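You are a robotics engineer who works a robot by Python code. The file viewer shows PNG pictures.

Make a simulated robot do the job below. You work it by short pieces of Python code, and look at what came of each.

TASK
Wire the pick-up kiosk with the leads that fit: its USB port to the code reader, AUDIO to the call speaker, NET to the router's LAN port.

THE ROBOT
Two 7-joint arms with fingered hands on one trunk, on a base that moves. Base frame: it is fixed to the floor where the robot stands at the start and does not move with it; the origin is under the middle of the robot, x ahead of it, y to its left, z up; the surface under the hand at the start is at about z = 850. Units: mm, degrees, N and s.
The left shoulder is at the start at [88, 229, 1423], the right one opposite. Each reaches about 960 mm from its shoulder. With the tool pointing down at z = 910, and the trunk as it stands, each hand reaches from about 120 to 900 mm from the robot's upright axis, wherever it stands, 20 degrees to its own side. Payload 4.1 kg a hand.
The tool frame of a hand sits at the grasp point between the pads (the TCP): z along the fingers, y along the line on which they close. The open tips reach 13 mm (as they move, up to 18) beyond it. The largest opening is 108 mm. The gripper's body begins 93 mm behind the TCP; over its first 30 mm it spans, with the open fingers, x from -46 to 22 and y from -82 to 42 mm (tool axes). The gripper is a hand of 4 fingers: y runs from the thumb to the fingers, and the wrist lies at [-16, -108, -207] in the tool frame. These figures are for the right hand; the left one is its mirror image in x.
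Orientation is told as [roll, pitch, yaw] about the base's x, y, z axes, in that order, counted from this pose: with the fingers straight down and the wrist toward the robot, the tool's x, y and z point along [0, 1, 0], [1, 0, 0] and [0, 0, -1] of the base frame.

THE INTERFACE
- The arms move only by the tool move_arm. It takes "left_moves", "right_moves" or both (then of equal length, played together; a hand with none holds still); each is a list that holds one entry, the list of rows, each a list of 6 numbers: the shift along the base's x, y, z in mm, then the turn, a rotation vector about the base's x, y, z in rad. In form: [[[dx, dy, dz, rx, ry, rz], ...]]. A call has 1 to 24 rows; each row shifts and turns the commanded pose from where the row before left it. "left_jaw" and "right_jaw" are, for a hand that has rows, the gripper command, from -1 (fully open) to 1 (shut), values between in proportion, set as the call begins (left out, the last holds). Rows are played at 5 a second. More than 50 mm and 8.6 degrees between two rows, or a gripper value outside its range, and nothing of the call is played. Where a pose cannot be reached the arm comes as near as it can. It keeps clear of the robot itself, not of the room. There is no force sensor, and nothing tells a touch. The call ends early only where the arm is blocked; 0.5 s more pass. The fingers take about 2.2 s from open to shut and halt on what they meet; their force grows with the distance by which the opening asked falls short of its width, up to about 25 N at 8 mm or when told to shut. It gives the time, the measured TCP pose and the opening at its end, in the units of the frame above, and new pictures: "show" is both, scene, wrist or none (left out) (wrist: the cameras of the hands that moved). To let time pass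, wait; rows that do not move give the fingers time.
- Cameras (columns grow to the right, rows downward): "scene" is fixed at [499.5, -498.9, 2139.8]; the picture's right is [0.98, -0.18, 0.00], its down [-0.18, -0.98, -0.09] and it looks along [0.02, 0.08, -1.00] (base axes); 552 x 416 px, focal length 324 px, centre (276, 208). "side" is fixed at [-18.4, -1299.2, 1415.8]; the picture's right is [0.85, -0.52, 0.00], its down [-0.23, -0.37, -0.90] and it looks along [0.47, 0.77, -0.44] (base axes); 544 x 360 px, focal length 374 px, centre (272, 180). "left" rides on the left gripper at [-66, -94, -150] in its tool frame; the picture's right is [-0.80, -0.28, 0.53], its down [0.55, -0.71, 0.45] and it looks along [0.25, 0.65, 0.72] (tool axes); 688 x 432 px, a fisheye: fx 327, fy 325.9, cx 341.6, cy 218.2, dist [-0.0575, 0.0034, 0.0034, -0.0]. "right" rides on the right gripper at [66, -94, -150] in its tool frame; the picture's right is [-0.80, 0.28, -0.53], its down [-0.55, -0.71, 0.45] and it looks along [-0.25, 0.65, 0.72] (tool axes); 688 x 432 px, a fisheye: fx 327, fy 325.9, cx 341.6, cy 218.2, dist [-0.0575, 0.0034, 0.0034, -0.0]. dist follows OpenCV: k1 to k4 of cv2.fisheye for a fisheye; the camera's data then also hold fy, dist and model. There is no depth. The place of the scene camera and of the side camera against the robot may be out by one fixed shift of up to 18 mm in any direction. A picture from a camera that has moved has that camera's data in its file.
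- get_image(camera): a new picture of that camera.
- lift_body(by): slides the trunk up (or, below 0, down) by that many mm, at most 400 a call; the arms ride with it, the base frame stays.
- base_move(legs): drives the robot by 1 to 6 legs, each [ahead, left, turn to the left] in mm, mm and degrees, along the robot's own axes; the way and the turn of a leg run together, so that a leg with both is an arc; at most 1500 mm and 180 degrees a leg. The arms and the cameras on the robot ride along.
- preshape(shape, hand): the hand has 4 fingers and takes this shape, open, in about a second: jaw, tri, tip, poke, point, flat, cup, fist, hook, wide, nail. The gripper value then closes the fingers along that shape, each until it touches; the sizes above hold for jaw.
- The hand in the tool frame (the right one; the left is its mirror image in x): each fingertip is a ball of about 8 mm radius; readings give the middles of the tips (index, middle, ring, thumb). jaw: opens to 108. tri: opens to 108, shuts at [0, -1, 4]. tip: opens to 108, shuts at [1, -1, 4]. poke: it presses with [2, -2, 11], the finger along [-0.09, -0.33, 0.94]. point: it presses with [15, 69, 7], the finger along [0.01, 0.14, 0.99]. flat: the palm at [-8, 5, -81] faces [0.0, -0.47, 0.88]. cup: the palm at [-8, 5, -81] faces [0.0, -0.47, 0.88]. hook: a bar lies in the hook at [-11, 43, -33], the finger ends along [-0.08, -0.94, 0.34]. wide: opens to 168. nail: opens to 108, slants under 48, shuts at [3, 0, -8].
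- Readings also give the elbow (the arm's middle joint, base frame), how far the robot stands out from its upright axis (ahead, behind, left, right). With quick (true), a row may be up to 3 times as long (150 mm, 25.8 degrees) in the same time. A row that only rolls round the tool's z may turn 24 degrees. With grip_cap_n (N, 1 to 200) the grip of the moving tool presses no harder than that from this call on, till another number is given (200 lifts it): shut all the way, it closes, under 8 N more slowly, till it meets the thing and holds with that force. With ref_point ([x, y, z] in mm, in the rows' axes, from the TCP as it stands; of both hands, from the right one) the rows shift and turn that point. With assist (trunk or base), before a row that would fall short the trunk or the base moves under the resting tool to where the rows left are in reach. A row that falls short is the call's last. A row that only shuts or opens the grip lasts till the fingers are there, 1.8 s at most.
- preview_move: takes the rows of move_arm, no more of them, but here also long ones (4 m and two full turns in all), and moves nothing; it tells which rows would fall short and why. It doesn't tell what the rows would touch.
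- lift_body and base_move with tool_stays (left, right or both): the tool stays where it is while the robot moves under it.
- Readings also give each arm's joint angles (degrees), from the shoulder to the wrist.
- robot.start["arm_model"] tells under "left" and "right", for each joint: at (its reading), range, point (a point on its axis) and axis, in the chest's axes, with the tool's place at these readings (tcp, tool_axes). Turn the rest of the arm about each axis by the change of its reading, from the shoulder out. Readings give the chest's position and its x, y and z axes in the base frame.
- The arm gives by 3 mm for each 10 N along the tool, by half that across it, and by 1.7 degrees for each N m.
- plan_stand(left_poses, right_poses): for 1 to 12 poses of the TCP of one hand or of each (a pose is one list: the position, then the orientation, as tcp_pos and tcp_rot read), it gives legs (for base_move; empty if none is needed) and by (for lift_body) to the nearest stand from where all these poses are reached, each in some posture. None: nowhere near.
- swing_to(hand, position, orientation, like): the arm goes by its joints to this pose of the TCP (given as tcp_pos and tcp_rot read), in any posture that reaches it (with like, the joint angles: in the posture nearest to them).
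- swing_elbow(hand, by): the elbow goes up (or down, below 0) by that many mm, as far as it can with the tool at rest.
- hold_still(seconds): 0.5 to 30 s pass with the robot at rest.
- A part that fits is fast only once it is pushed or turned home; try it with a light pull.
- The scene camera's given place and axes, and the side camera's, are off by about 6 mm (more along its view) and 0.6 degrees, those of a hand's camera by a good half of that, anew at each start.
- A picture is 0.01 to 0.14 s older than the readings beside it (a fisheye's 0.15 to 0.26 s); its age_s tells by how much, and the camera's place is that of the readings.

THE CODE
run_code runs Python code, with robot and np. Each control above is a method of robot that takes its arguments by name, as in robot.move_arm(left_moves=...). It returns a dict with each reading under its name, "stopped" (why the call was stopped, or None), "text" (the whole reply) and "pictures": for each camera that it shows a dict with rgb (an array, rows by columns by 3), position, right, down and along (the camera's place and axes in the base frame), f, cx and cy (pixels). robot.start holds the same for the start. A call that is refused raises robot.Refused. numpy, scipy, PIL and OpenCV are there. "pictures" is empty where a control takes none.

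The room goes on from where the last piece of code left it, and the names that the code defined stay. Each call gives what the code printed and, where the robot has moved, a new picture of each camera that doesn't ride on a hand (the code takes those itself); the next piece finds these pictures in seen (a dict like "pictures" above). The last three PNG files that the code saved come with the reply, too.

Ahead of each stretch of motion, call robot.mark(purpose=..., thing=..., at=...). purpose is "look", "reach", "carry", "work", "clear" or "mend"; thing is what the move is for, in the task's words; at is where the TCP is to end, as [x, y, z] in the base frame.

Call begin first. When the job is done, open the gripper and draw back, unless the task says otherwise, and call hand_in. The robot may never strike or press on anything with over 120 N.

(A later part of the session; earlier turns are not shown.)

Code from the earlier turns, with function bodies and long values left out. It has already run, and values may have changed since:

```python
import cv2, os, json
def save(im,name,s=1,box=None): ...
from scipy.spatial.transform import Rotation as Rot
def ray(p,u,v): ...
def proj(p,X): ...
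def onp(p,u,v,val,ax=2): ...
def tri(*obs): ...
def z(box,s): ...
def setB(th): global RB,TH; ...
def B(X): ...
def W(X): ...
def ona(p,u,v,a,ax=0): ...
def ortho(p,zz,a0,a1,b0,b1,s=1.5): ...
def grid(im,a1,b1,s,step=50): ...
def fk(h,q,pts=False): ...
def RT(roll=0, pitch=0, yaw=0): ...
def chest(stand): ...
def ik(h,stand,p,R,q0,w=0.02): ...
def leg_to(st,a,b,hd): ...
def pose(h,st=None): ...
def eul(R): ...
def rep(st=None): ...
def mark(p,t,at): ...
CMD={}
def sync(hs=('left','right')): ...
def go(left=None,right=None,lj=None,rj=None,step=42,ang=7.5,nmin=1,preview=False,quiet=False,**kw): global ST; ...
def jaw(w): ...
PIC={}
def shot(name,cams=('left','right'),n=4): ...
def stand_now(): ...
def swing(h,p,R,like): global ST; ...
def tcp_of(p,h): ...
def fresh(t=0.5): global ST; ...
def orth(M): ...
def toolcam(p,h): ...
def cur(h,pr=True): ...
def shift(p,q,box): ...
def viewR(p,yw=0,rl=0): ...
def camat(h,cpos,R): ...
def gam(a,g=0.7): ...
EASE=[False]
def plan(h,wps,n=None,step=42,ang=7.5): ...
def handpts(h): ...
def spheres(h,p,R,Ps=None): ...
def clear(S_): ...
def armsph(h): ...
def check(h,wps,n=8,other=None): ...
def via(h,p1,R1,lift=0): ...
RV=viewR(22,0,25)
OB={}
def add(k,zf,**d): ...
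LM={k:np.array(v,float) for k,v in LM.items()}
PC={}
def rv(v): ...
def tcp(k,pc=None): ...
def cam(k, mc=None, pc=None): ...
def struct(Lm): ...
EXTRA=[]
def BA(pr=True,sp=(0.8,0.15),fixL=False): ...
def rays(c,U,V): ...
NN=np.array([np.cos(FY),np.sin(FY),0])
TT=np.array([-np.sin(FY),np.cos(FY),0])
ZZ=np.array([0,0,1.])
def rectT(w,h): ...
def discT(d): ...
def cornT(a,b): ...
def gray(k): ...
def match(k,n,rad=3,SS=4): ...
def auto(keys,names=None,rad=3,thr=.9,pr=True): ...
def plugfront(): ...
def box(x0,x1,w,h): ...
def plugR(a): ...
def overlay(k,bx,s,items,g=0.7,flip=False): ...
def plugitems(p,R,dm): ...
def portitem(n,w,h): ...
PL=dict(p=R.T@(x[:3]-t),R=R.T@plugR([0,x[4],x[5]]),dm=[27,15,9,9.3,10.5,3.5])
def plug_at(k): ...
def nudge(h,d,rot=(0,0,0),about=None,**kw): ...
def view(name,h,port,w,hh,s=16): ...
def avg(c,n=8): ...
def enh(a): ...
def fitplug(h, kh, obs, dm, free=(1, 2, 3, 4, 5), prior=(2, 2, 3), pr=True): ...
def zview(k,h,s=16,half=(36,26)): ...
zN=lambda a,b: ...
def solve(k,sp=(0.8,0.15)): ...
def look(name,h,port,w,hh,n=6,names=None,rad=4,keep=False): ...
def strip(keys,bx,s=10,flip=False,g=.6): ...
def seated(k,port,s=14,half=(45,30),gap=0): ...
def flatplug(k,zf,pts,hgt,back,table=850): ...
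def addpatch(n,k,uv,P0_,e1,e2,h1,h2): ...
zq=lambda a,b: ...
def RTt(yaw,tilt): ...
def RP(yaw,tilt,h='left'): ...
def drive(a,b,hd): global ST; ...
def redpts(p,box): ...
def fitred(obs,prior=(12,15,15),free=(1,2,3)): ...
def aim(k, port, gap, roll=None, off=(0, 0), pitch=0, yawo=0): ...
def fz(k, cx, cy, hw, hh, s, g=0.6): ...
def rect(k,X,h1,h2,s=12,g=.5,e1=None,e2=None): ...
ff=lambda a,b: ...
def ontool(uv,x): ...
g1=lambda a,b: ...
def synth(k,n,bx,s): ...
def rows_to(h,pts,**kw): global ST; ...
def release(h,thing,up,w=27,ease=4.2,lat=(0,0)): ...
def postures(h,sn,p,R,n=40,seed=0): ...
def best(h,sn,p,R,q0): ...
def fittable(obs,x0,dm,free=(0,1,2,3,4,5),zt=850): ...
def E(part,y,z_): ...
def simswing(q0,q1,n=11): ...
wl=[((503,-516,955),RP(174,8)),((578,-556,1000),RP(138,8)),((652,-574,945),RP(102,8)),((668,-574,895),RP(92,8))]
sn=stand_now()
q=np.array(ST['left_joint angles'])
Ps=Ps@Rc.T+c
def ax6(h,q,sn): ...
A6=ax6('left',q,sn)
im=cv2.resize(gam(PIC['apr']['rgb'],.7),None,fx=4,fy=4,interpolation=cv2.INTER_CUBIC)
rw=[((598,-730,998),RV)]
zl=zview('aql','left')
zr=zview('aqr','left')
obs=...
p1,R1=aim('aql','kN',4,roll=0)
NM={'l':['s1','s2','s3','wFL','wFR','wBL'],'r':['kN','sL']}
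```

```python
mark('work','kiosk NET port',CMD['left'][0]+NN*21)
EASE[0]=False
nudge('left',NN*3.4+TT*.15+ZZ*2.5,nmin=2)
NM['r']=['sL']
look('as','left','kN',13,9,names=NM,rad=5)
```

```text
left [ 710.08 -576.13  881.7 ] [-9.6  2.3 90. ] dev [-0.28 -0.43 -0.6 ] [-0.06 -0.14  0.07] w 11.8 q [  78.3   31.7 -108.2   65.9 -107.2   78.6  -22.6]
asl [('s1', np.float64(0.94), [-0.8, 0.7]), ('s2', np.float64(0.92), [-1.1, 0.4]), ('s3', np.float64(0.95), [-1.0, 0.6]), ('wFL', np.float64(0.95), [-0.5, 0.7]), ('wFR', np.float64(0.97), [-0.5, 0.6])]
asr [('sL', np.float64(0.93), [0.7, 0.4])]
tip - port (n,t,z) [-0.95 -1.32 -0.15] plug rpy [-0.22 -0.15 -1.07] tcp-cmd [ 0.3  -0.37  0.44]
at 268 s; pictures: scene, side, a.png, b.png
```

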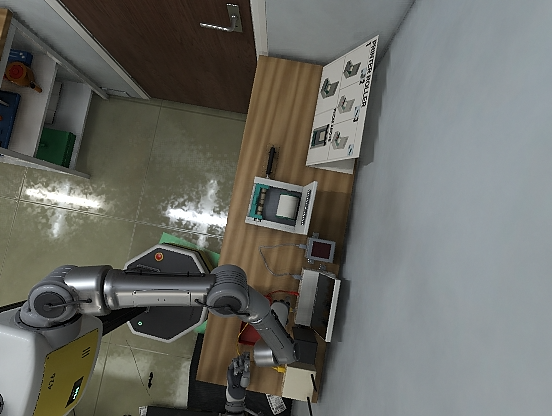

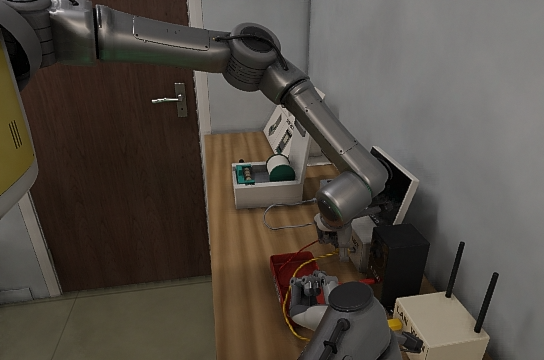

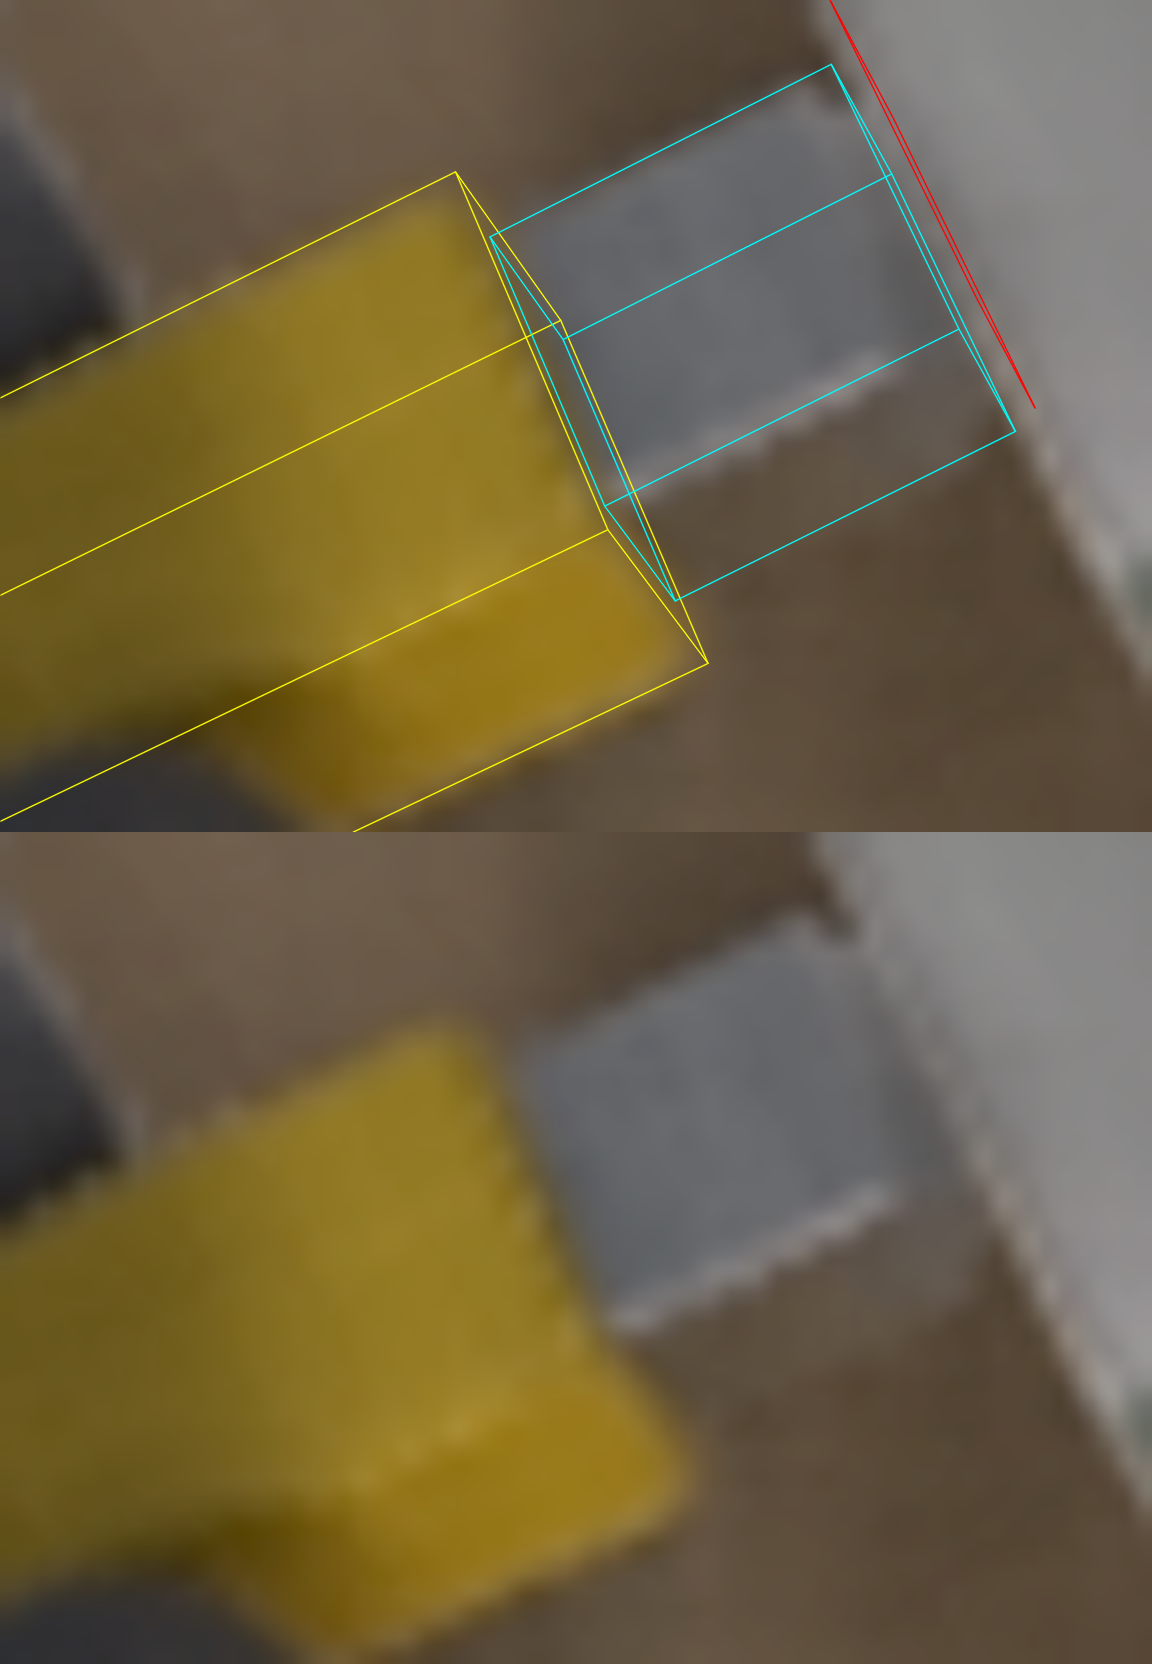

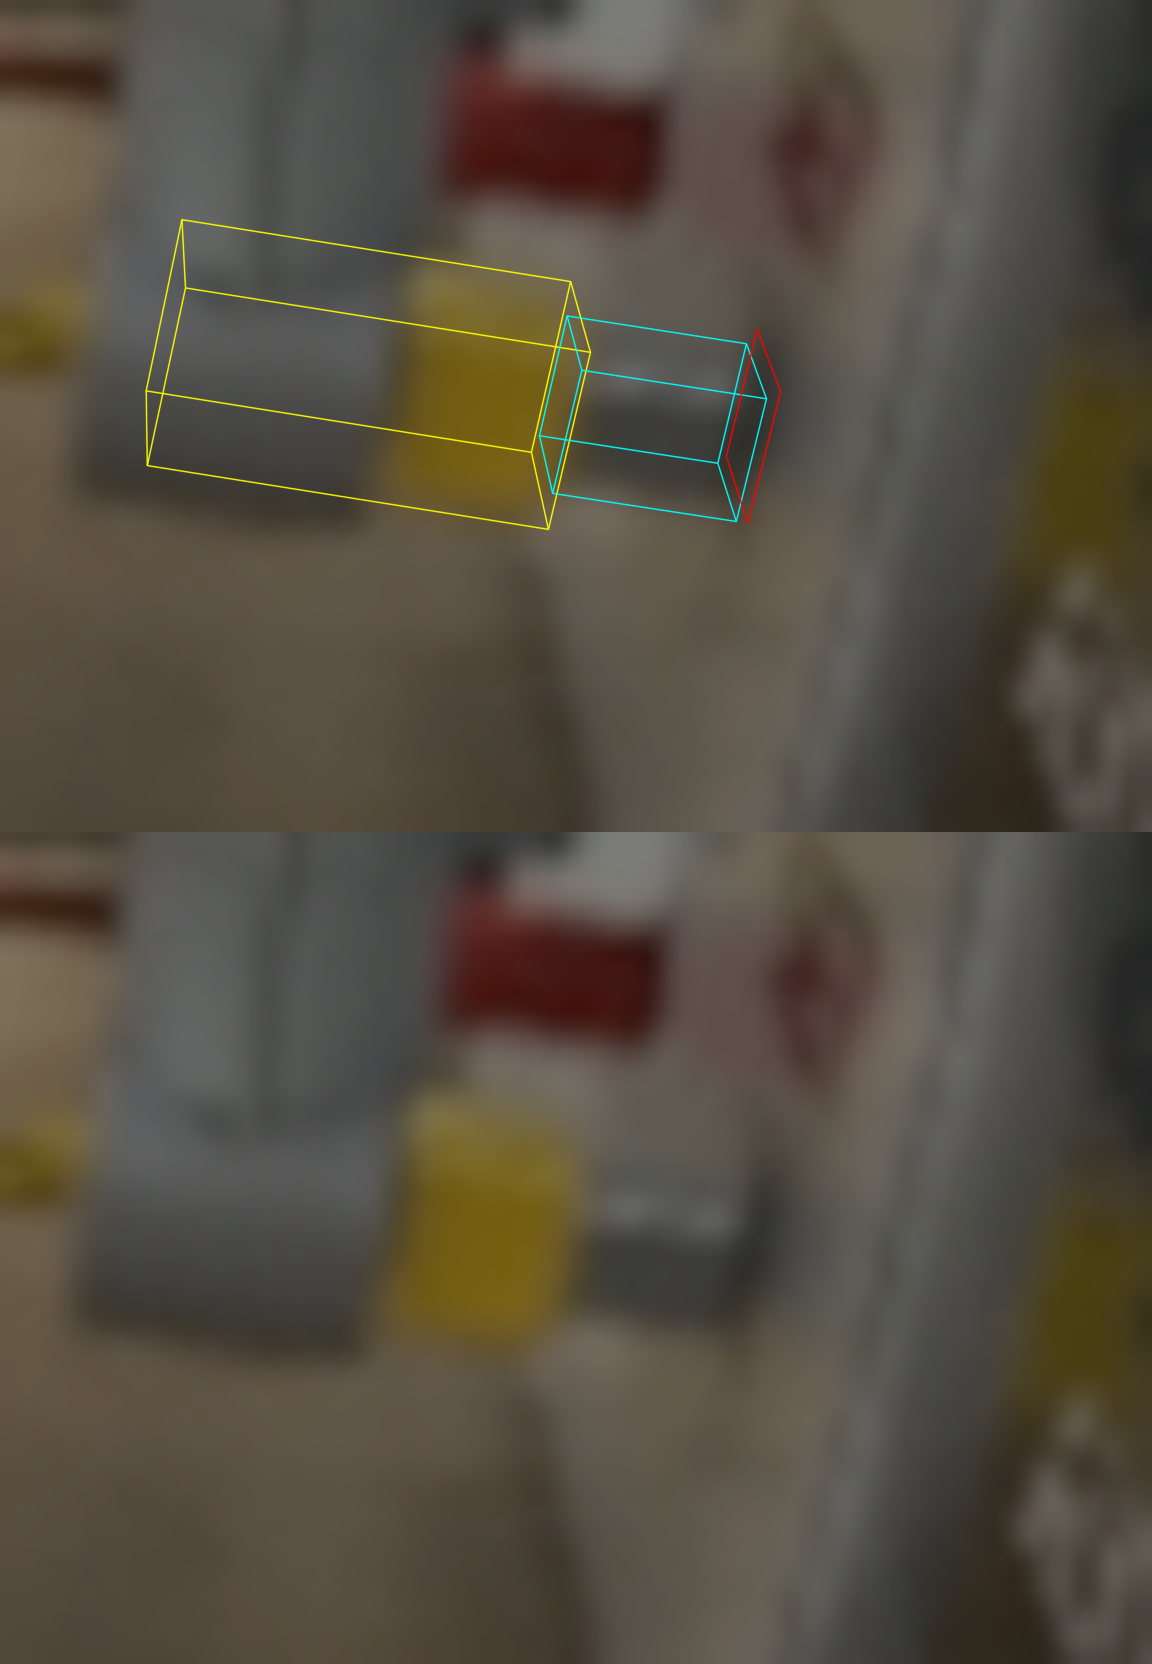

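```python
Xc=np.array([747,-612,929.])
ims=[];FZ={}
for k in ['aql','kl','ql','arl','asl','abl']:
    u=proj(cam(k),Xc).round().astype(int);im,FZ[k]=fz(k,u[0],u[1],22,22,11,.8);ims.append(im)
save(np.vstack([np.hstack(ims[:3]),np.hstack(ims[3:])]),'a.png')
ims=[];FZ2={}
for k in ['aql','arl','asl']:
    u=proj(cam(k),LM['kA']-NN*24).round().astype(int);im,FZ2[k]=fz(k,u[0],u[1],24,20,11,.7);ims.append(im)
save(np.hstack(ims),'b.png')
```

```text
at 268 s; pictures: a.png, b.png
```

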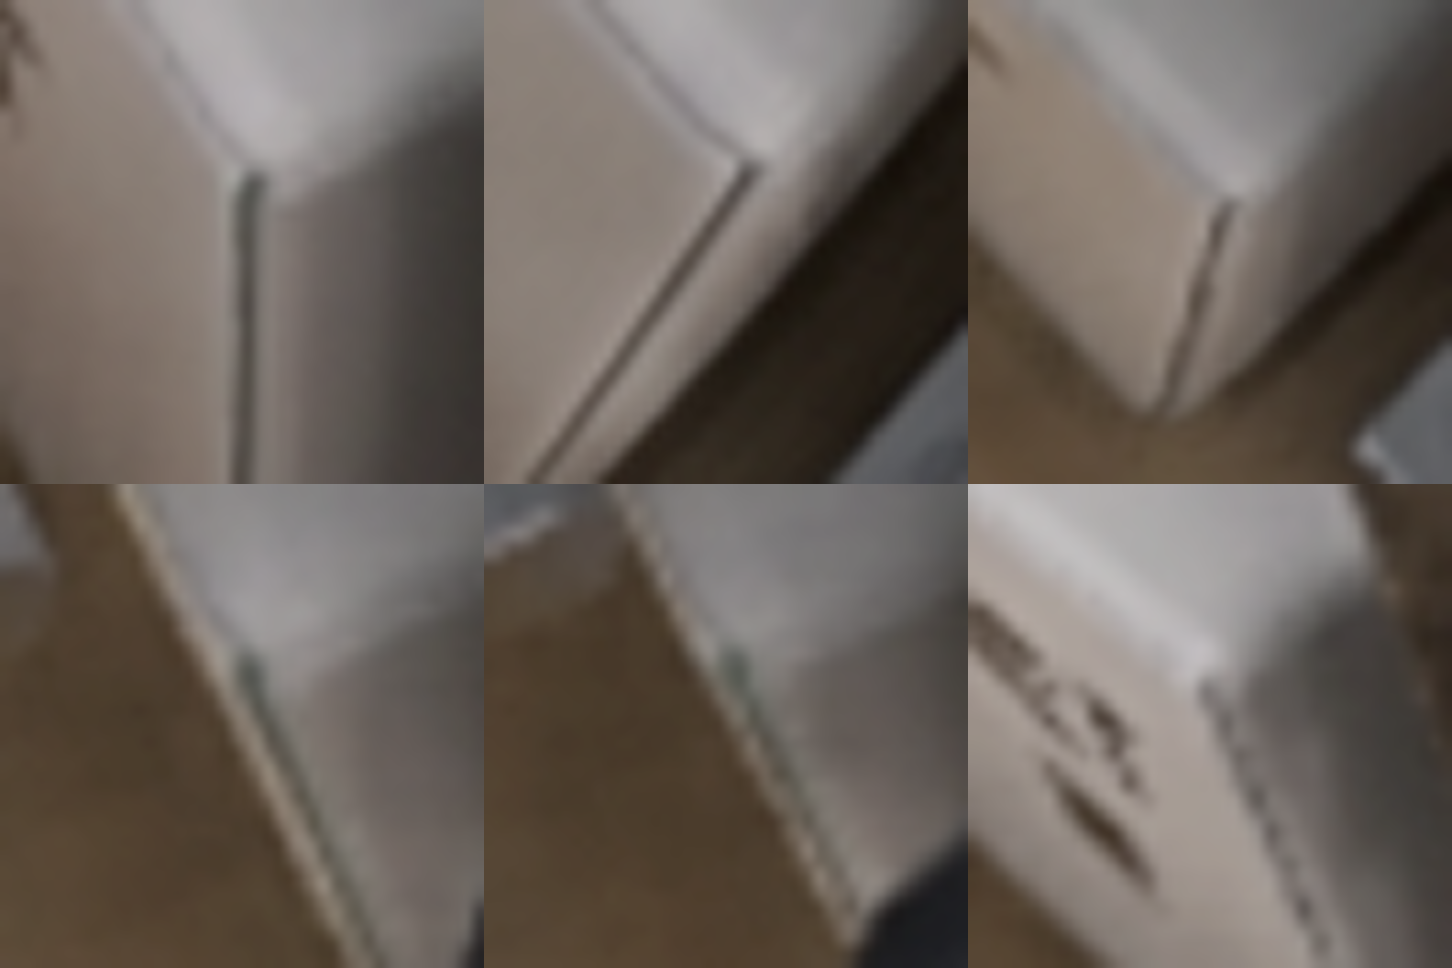

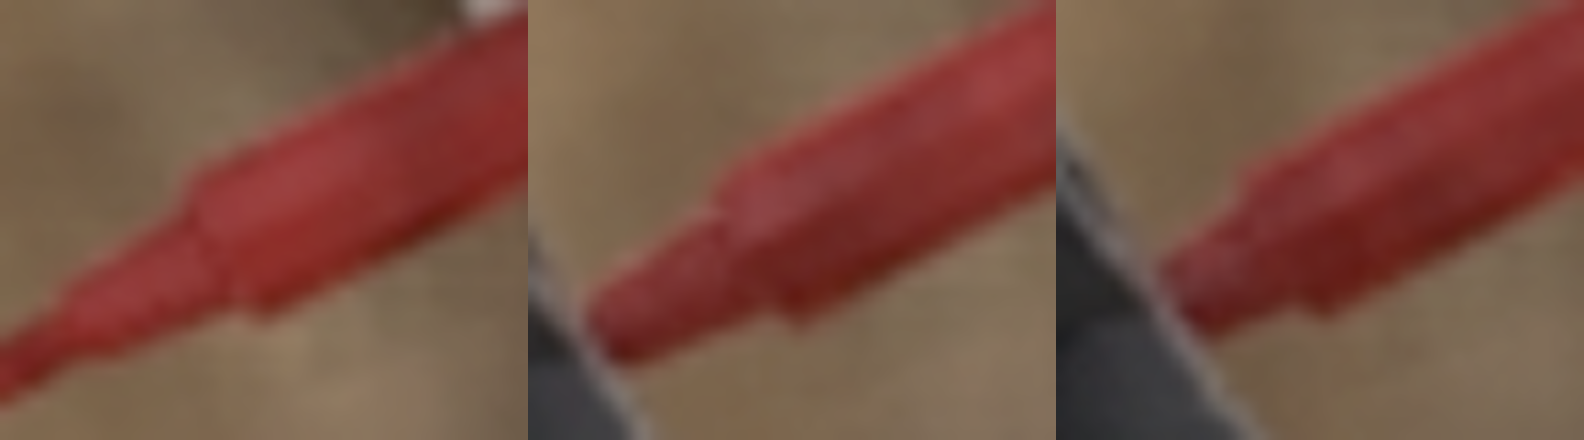

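```python
cn={'aql':(252,175),'kl':(752-484,162),'ql':(1228-968,203),'arl':(247,655-484),'asl':(733-484,650-484),'abl':(1208-968,680-484)}
rr_={'aql':((187+262)/2,(188+324)/2),'arl':((712+802)/2-528,(190+328)/2),'asl':((1236+1328)/2-1056,(185+322)/2)}
LM['kC']=tri(*[(cam(k),*FZ[k](*cn[k])) for k in ['aql','kl','ql','abl']])[0];print(LM['kC'])
for k in cn: OB[(k,'kC')]=(np.array(FZ[k](*cn[k])),.35)
LM['aRr']=LM['kA']-NN*26.5
for k in rr_: OB[(k,'aRr')]=(np.array(FZ2[k](*rr_[k])),.35)
auto(['arl','asl'],['s1','s2','s3','wFL','wFR'],3,pr=False);auto(['arr','asr'],['sL'],3,pr=False);auto(['arr'],['kN'],3,pr=False)
EXTRA[3:]=[lambda m,pc,Lm:[(Lm['aRr'][2]-Lm['kA'][2])/.5,(Lm['kC'][0]-Lm['kN'][0]+.3)/.7]]
BA(False);print({n:LM[n] for n in ['kN','kA','kC','aRr']},(LM['kA']-LM['aRr'])@NN)
view('ar','left','kN',13,9);view('as','left','kN',13,9)
```

```text
[ 748.29 -610.92  932.06]
{'kN': array([ 747.23, -574.9 ,  889.72]), 'kA': array([ 748.06, -512.99,  889.49]), 'kC': array([ 748.17, -610.97,  932.27]), 'aRr': array([ 720.9 , -513.41,  889.51])} 27.154372591962417
tip - port (n,t,z) [-4.62  0.01 -2.96] plug rpy [-0.03  0.01 -0.99] tcp-cmd [-3.41  0.92 -2.18]
tip - port (n,t,z) [-0.97 -1.25 -0.31] plug rpy [-0.22 -0.19 -1.08] tcp-cmd [ 0.25 -0.36  0.34]
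at 268 s; pictures: a.png, b.png
```

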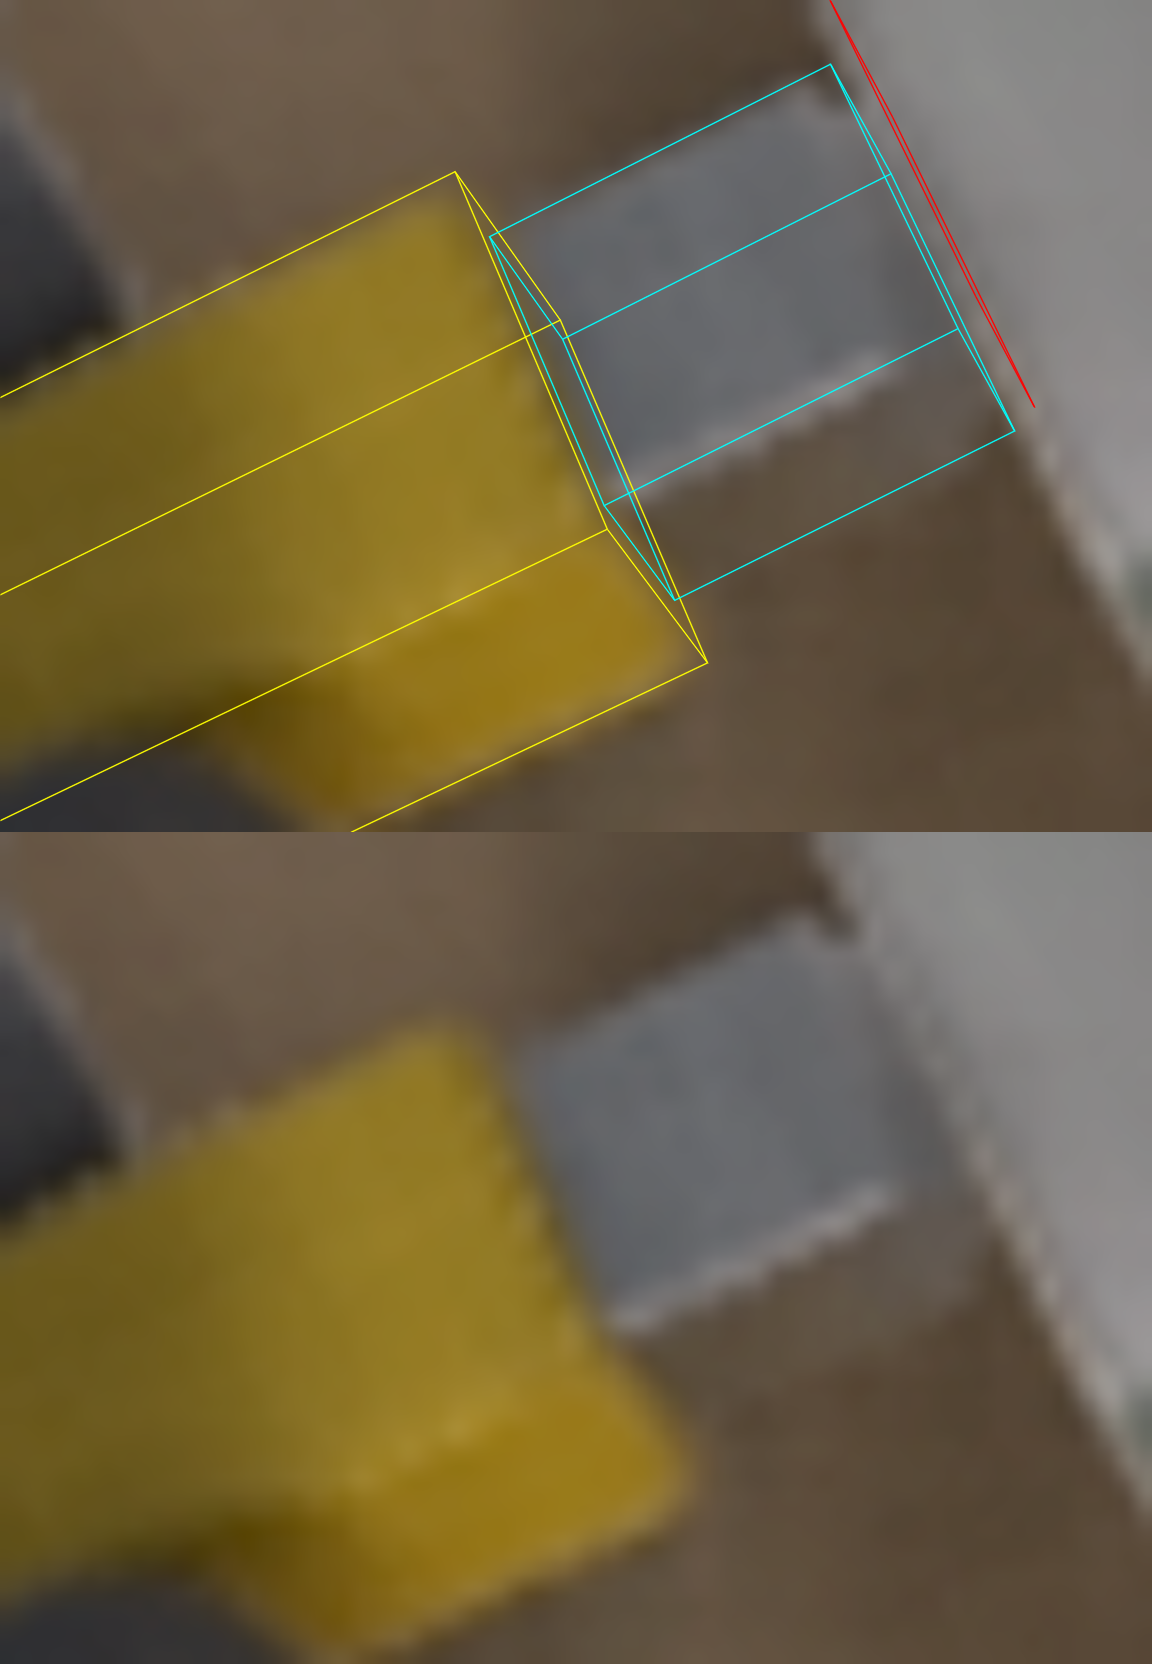

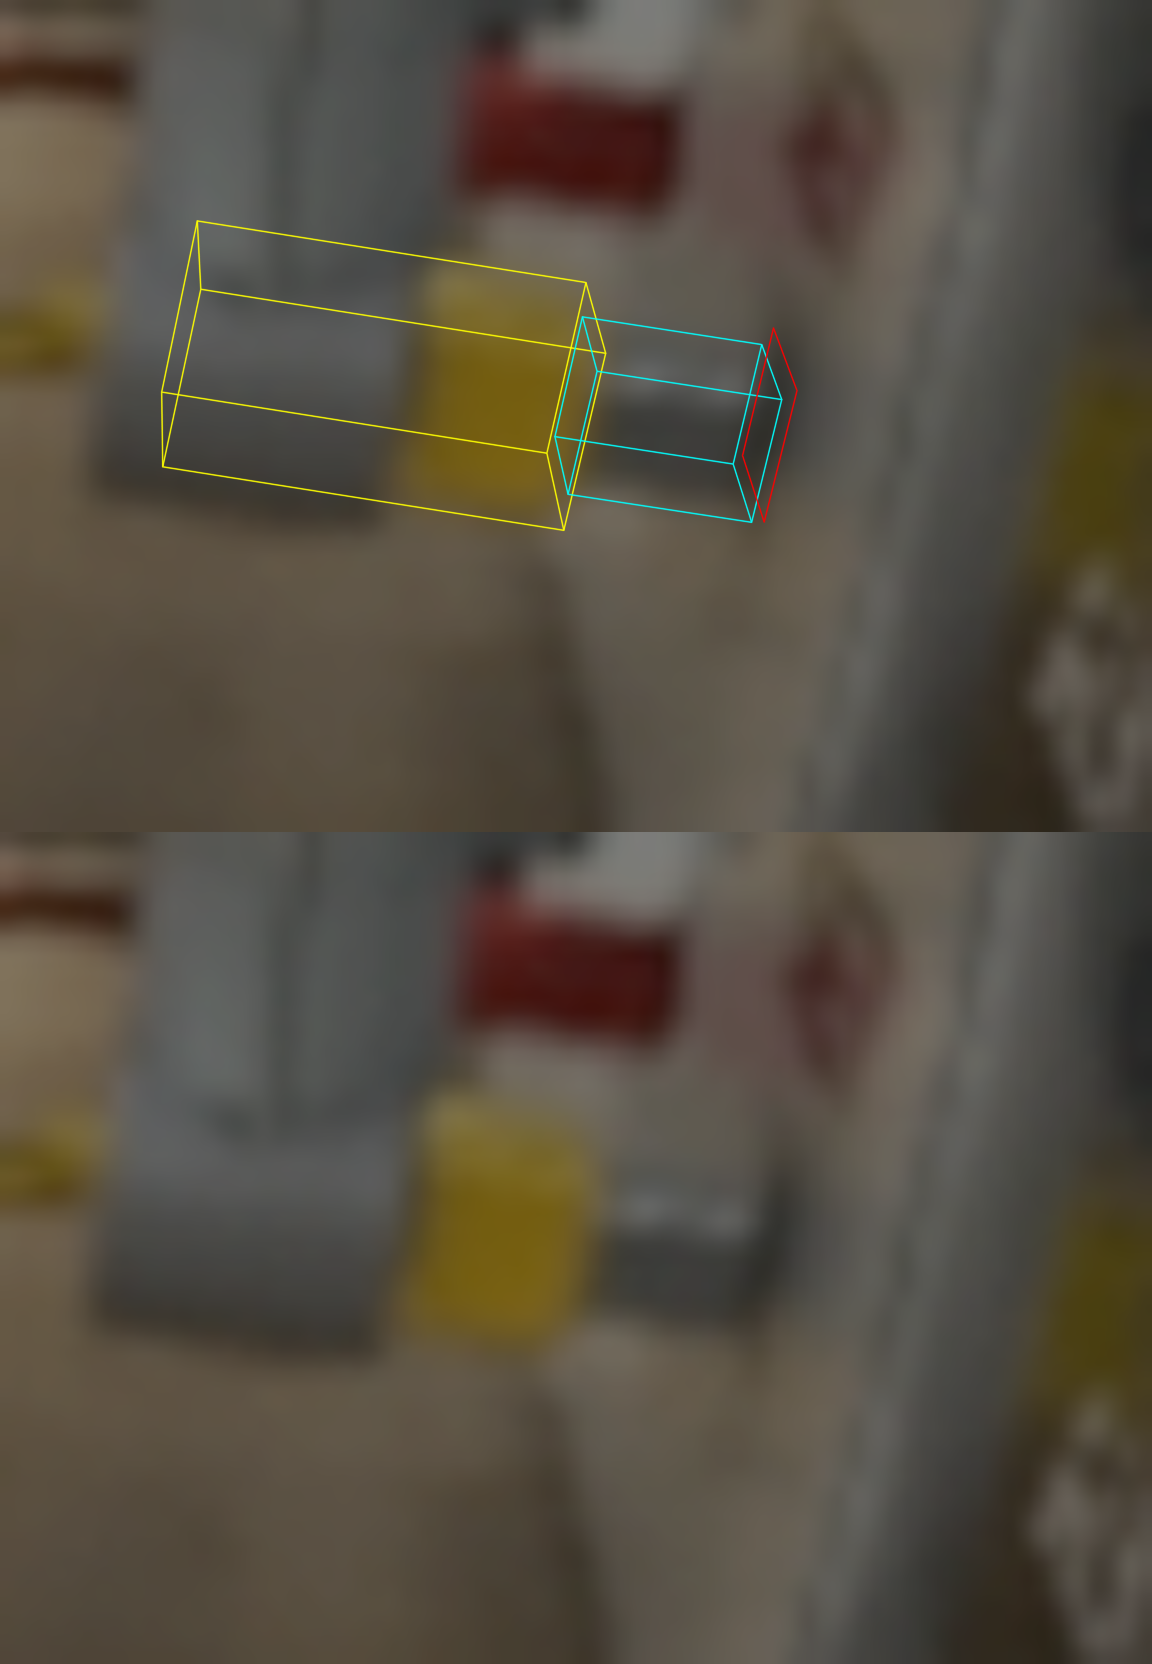

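```python
print(NM, CMD['left'][0], EASE)
rep()
```

```text
{'l': ['s1', 's2', 's3', 'wFL', 'wFR', 'wBL'], 'r': ['sL']} [ 710.37 -575.7   882.3 ] [False]
left [ 710.08 -576.13  881.7 ] [-9.6  2.3 90. ] w 11.8 q [  78.3   31.7 -108.2   65.9 -107.2   78.6  -22.6] elb [ 523.43 -462.1  1307.8 ]
right [ 599.04 -727.88  996.9 ] [-128.5   56.9  136.5] w 0.0 q [ 34.8  30.6 -46.3  90.9 117.3 -54.4 129.3] elb [  319.89 -1160.5   1095.  ]
stand [  37.76 -745.72] -4.9 chest z 1355.4 t 268.0 stopped None
at 268 s; pictures: none, as the robot has not moved
```

```python
mark('work','kiosk NET port',CMD['left'][0]+NN*14+TT*1.15)
p0=CMD['left'][0]; pa=p0+TT*1.15+ZZ*0.1
rows_to('left',[pa, pa+NN*1.5, pa+NN*3.5, pa+NN*5.8])
look('at','left','kN',13,9,names=NM,rad=5)
```

```text
left [ 714.06 -575.94  883.8 ] dev [-2.12 -1.29  1.4 ] w 11.9 [  78.2   31.4 -108.    64.7 -107.    78.5  -23.6]
atl [('s1', np.float64(0.93), [1.4, 0.6]), ('s2', np.float64(0.92), [1.3, 0.5]), ('s3', np.float64(0.93), [1.6, 0.9]), ('wFL', np.float64(0.97), [0.7, -0.0]), ('wFR', np.float64(0.97), [0.9, 0.3])]
atr [('sL', np.float64(0.93), [0.6, 0.5])]
tip - port (n,t,z) [ 3.18  0.14 -0.85] plug rpy [-0.14 -0.14 -1.04] tcp-cmd [-1.41 -0.11 -0.27]
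at 269 s; pictures: scene, side, a.png, b.png
```

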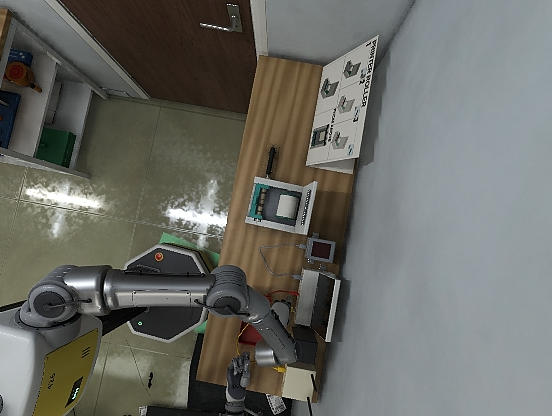

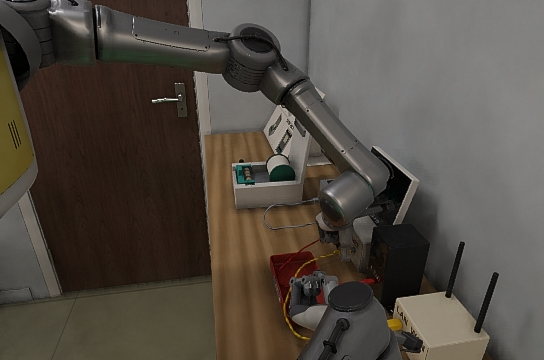

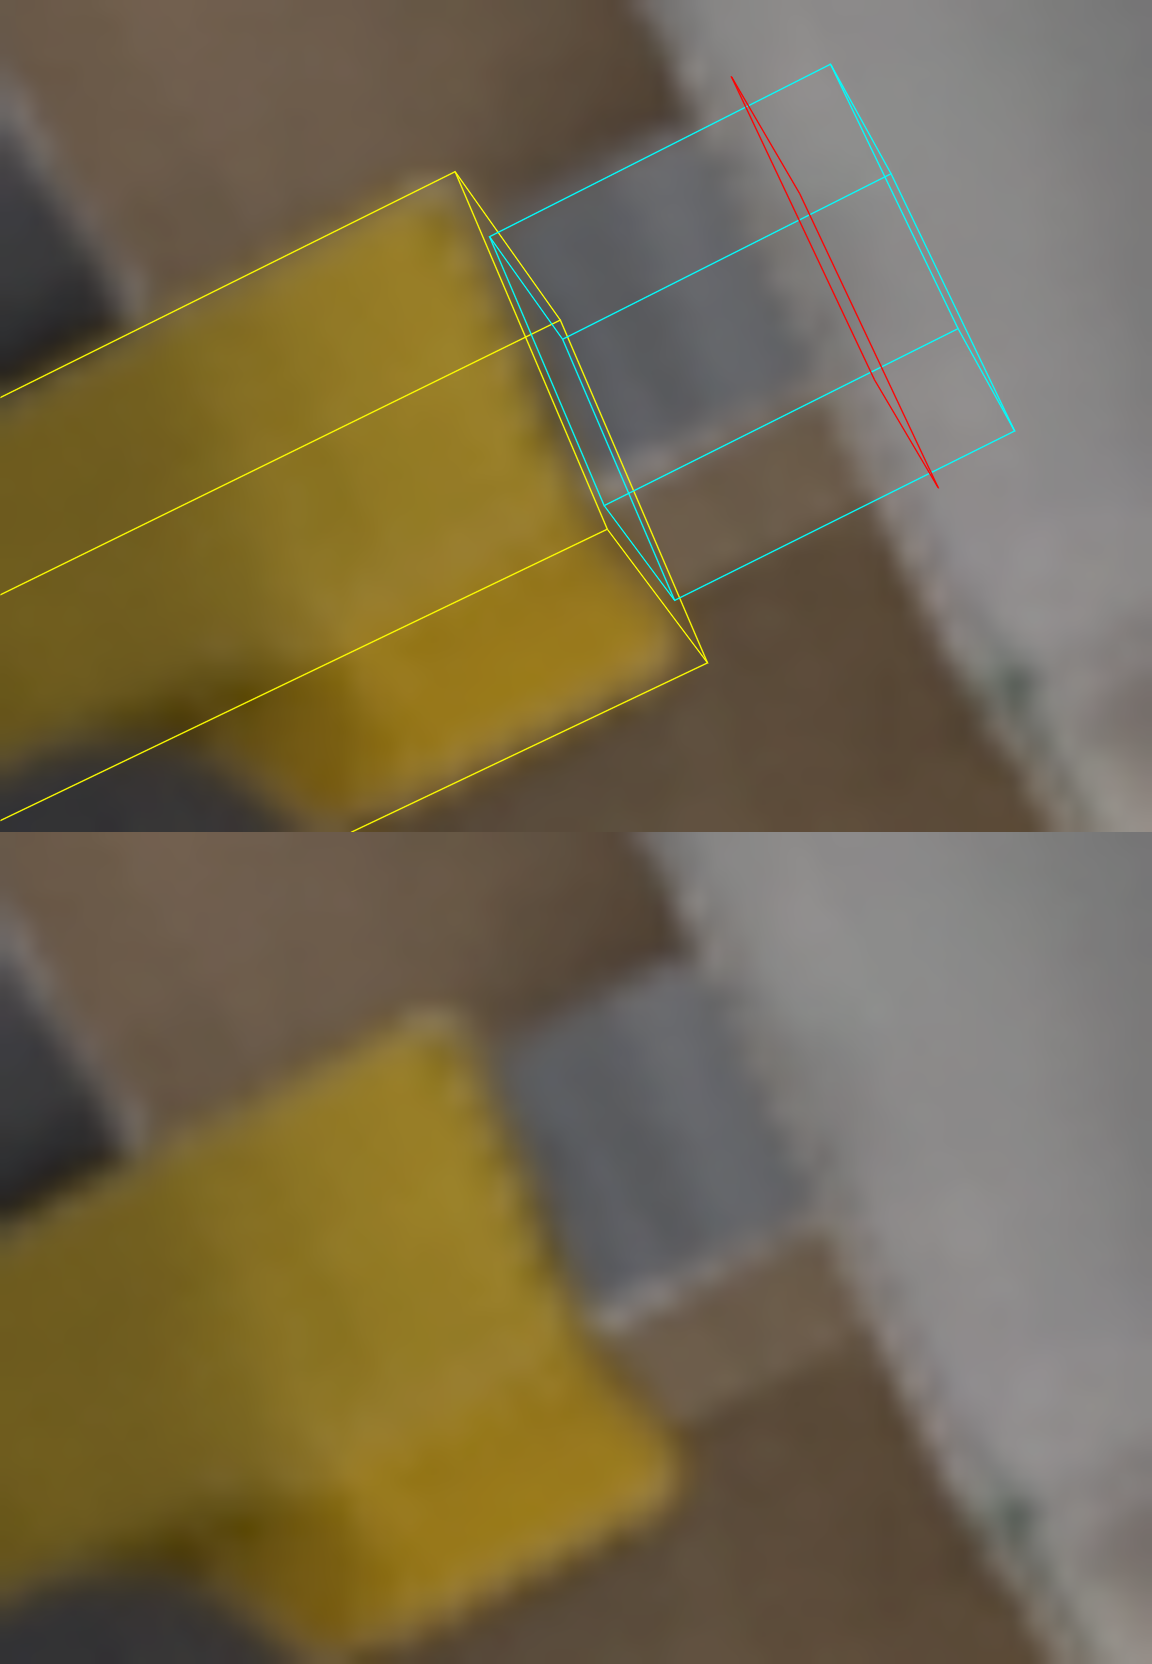

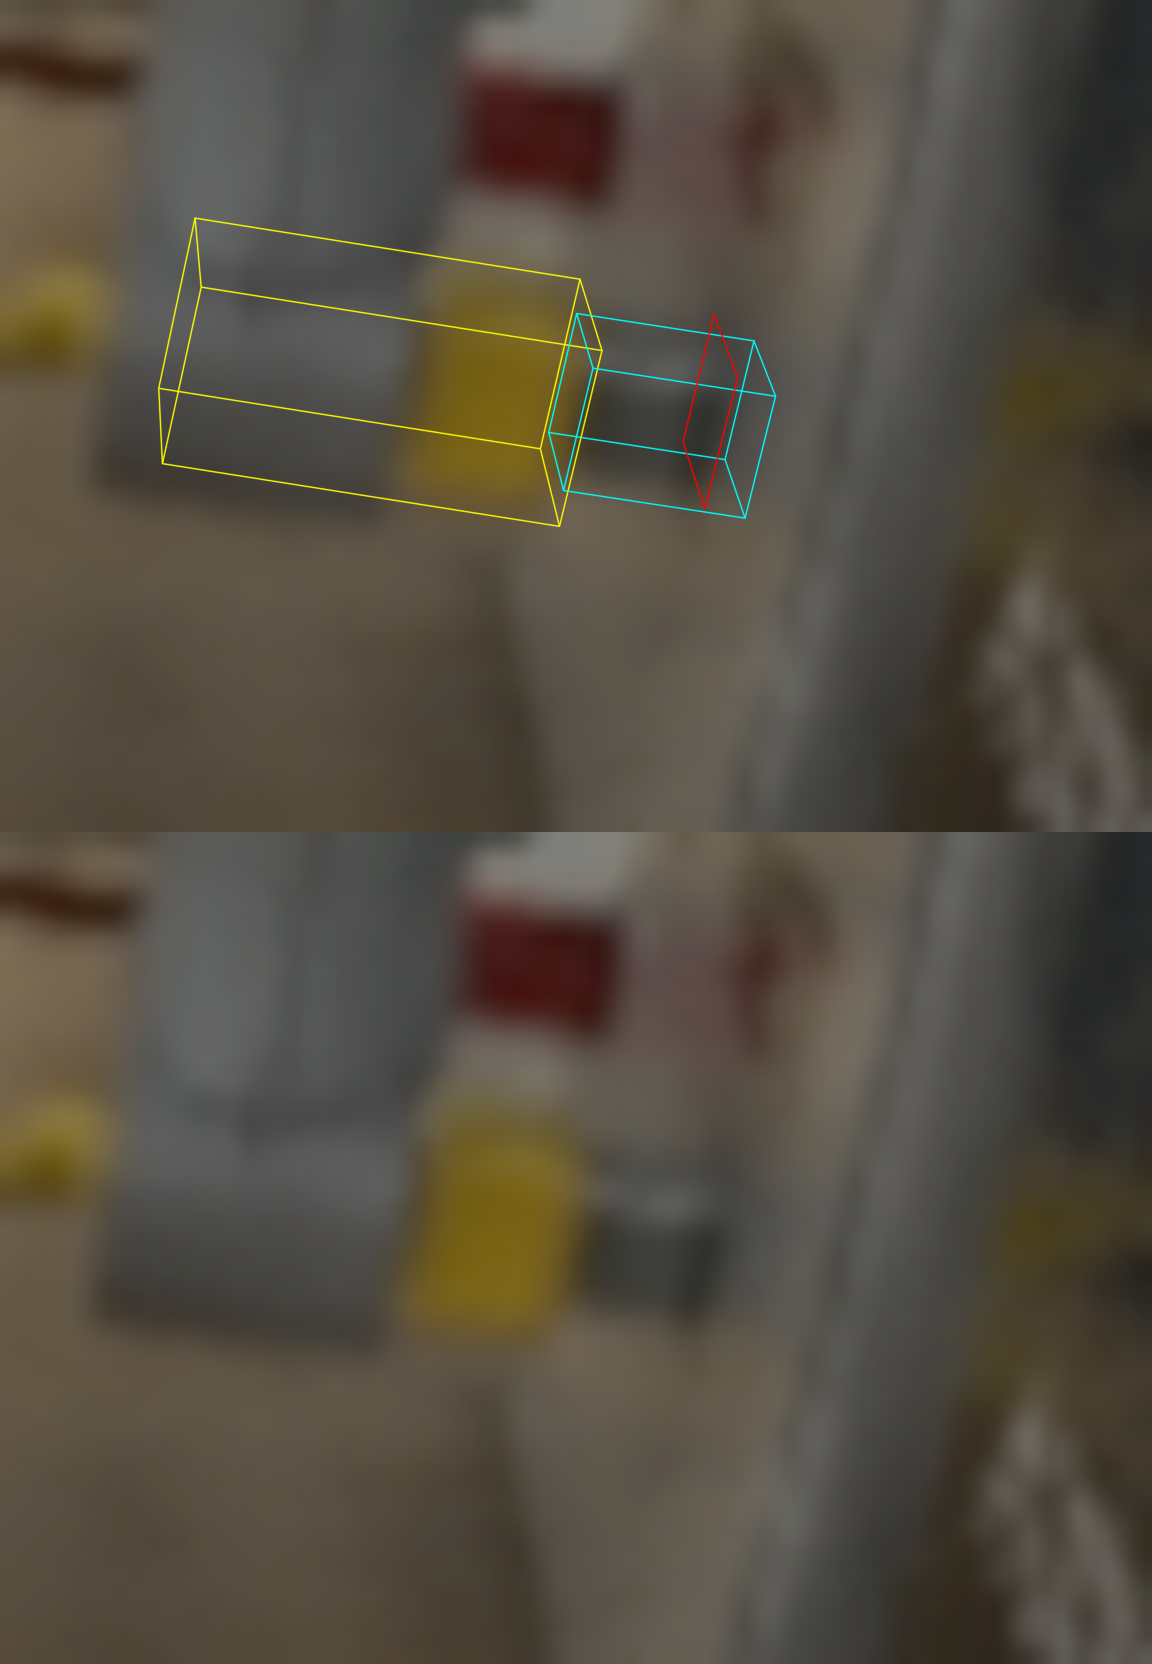

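```python
print(PL)
ims=[]
for k in ['asl','atl']:
    p,Rp=plug_at(k)
    u=proj(cam('atl'),plug_at('atl')[0]).round().astype(int);bx=(u[0]-50,u[1]-35,u[0]+50,u[1]+35);fl=cam(k)['down'][2]>0
    ims.append(overlay(k,bx,11,plugitems(p,Rp,PL['dm'])[:1],flip=fl))
save(np.vstack(ims),'a.png')
ims=[]
for k in ['asr','atr']:
    u=proj(cam('atr'),plug_at('atl')[0]).round().astype(int);bx=(u[0]-50,u[1]-35,u[0]+50,u[1]+35);fl=cam(k)['down'][2]>0
    ims.append(overlay(k,bx,11,[],flip=fl))
save(np.vstack(ims),'b.png')
```

```text
{'p': array([-23.37,  -0.1 ,  -2.9 ]), 'R': array([[-0.99, -0.02, -0.16],
       [-0.02,  1.  , -0.04],
       [ 0.16, -0.04, -0.99]]), 'dm': [np.float64(27.7), np.float64(15.125146849586296), np.float64(11.992730983664401), np.float64(13.063252355545485), np.float64(11.449426886048398), np.float64(8.377726759550526)]}
at 269 s; pictures: a.png, b.png
```

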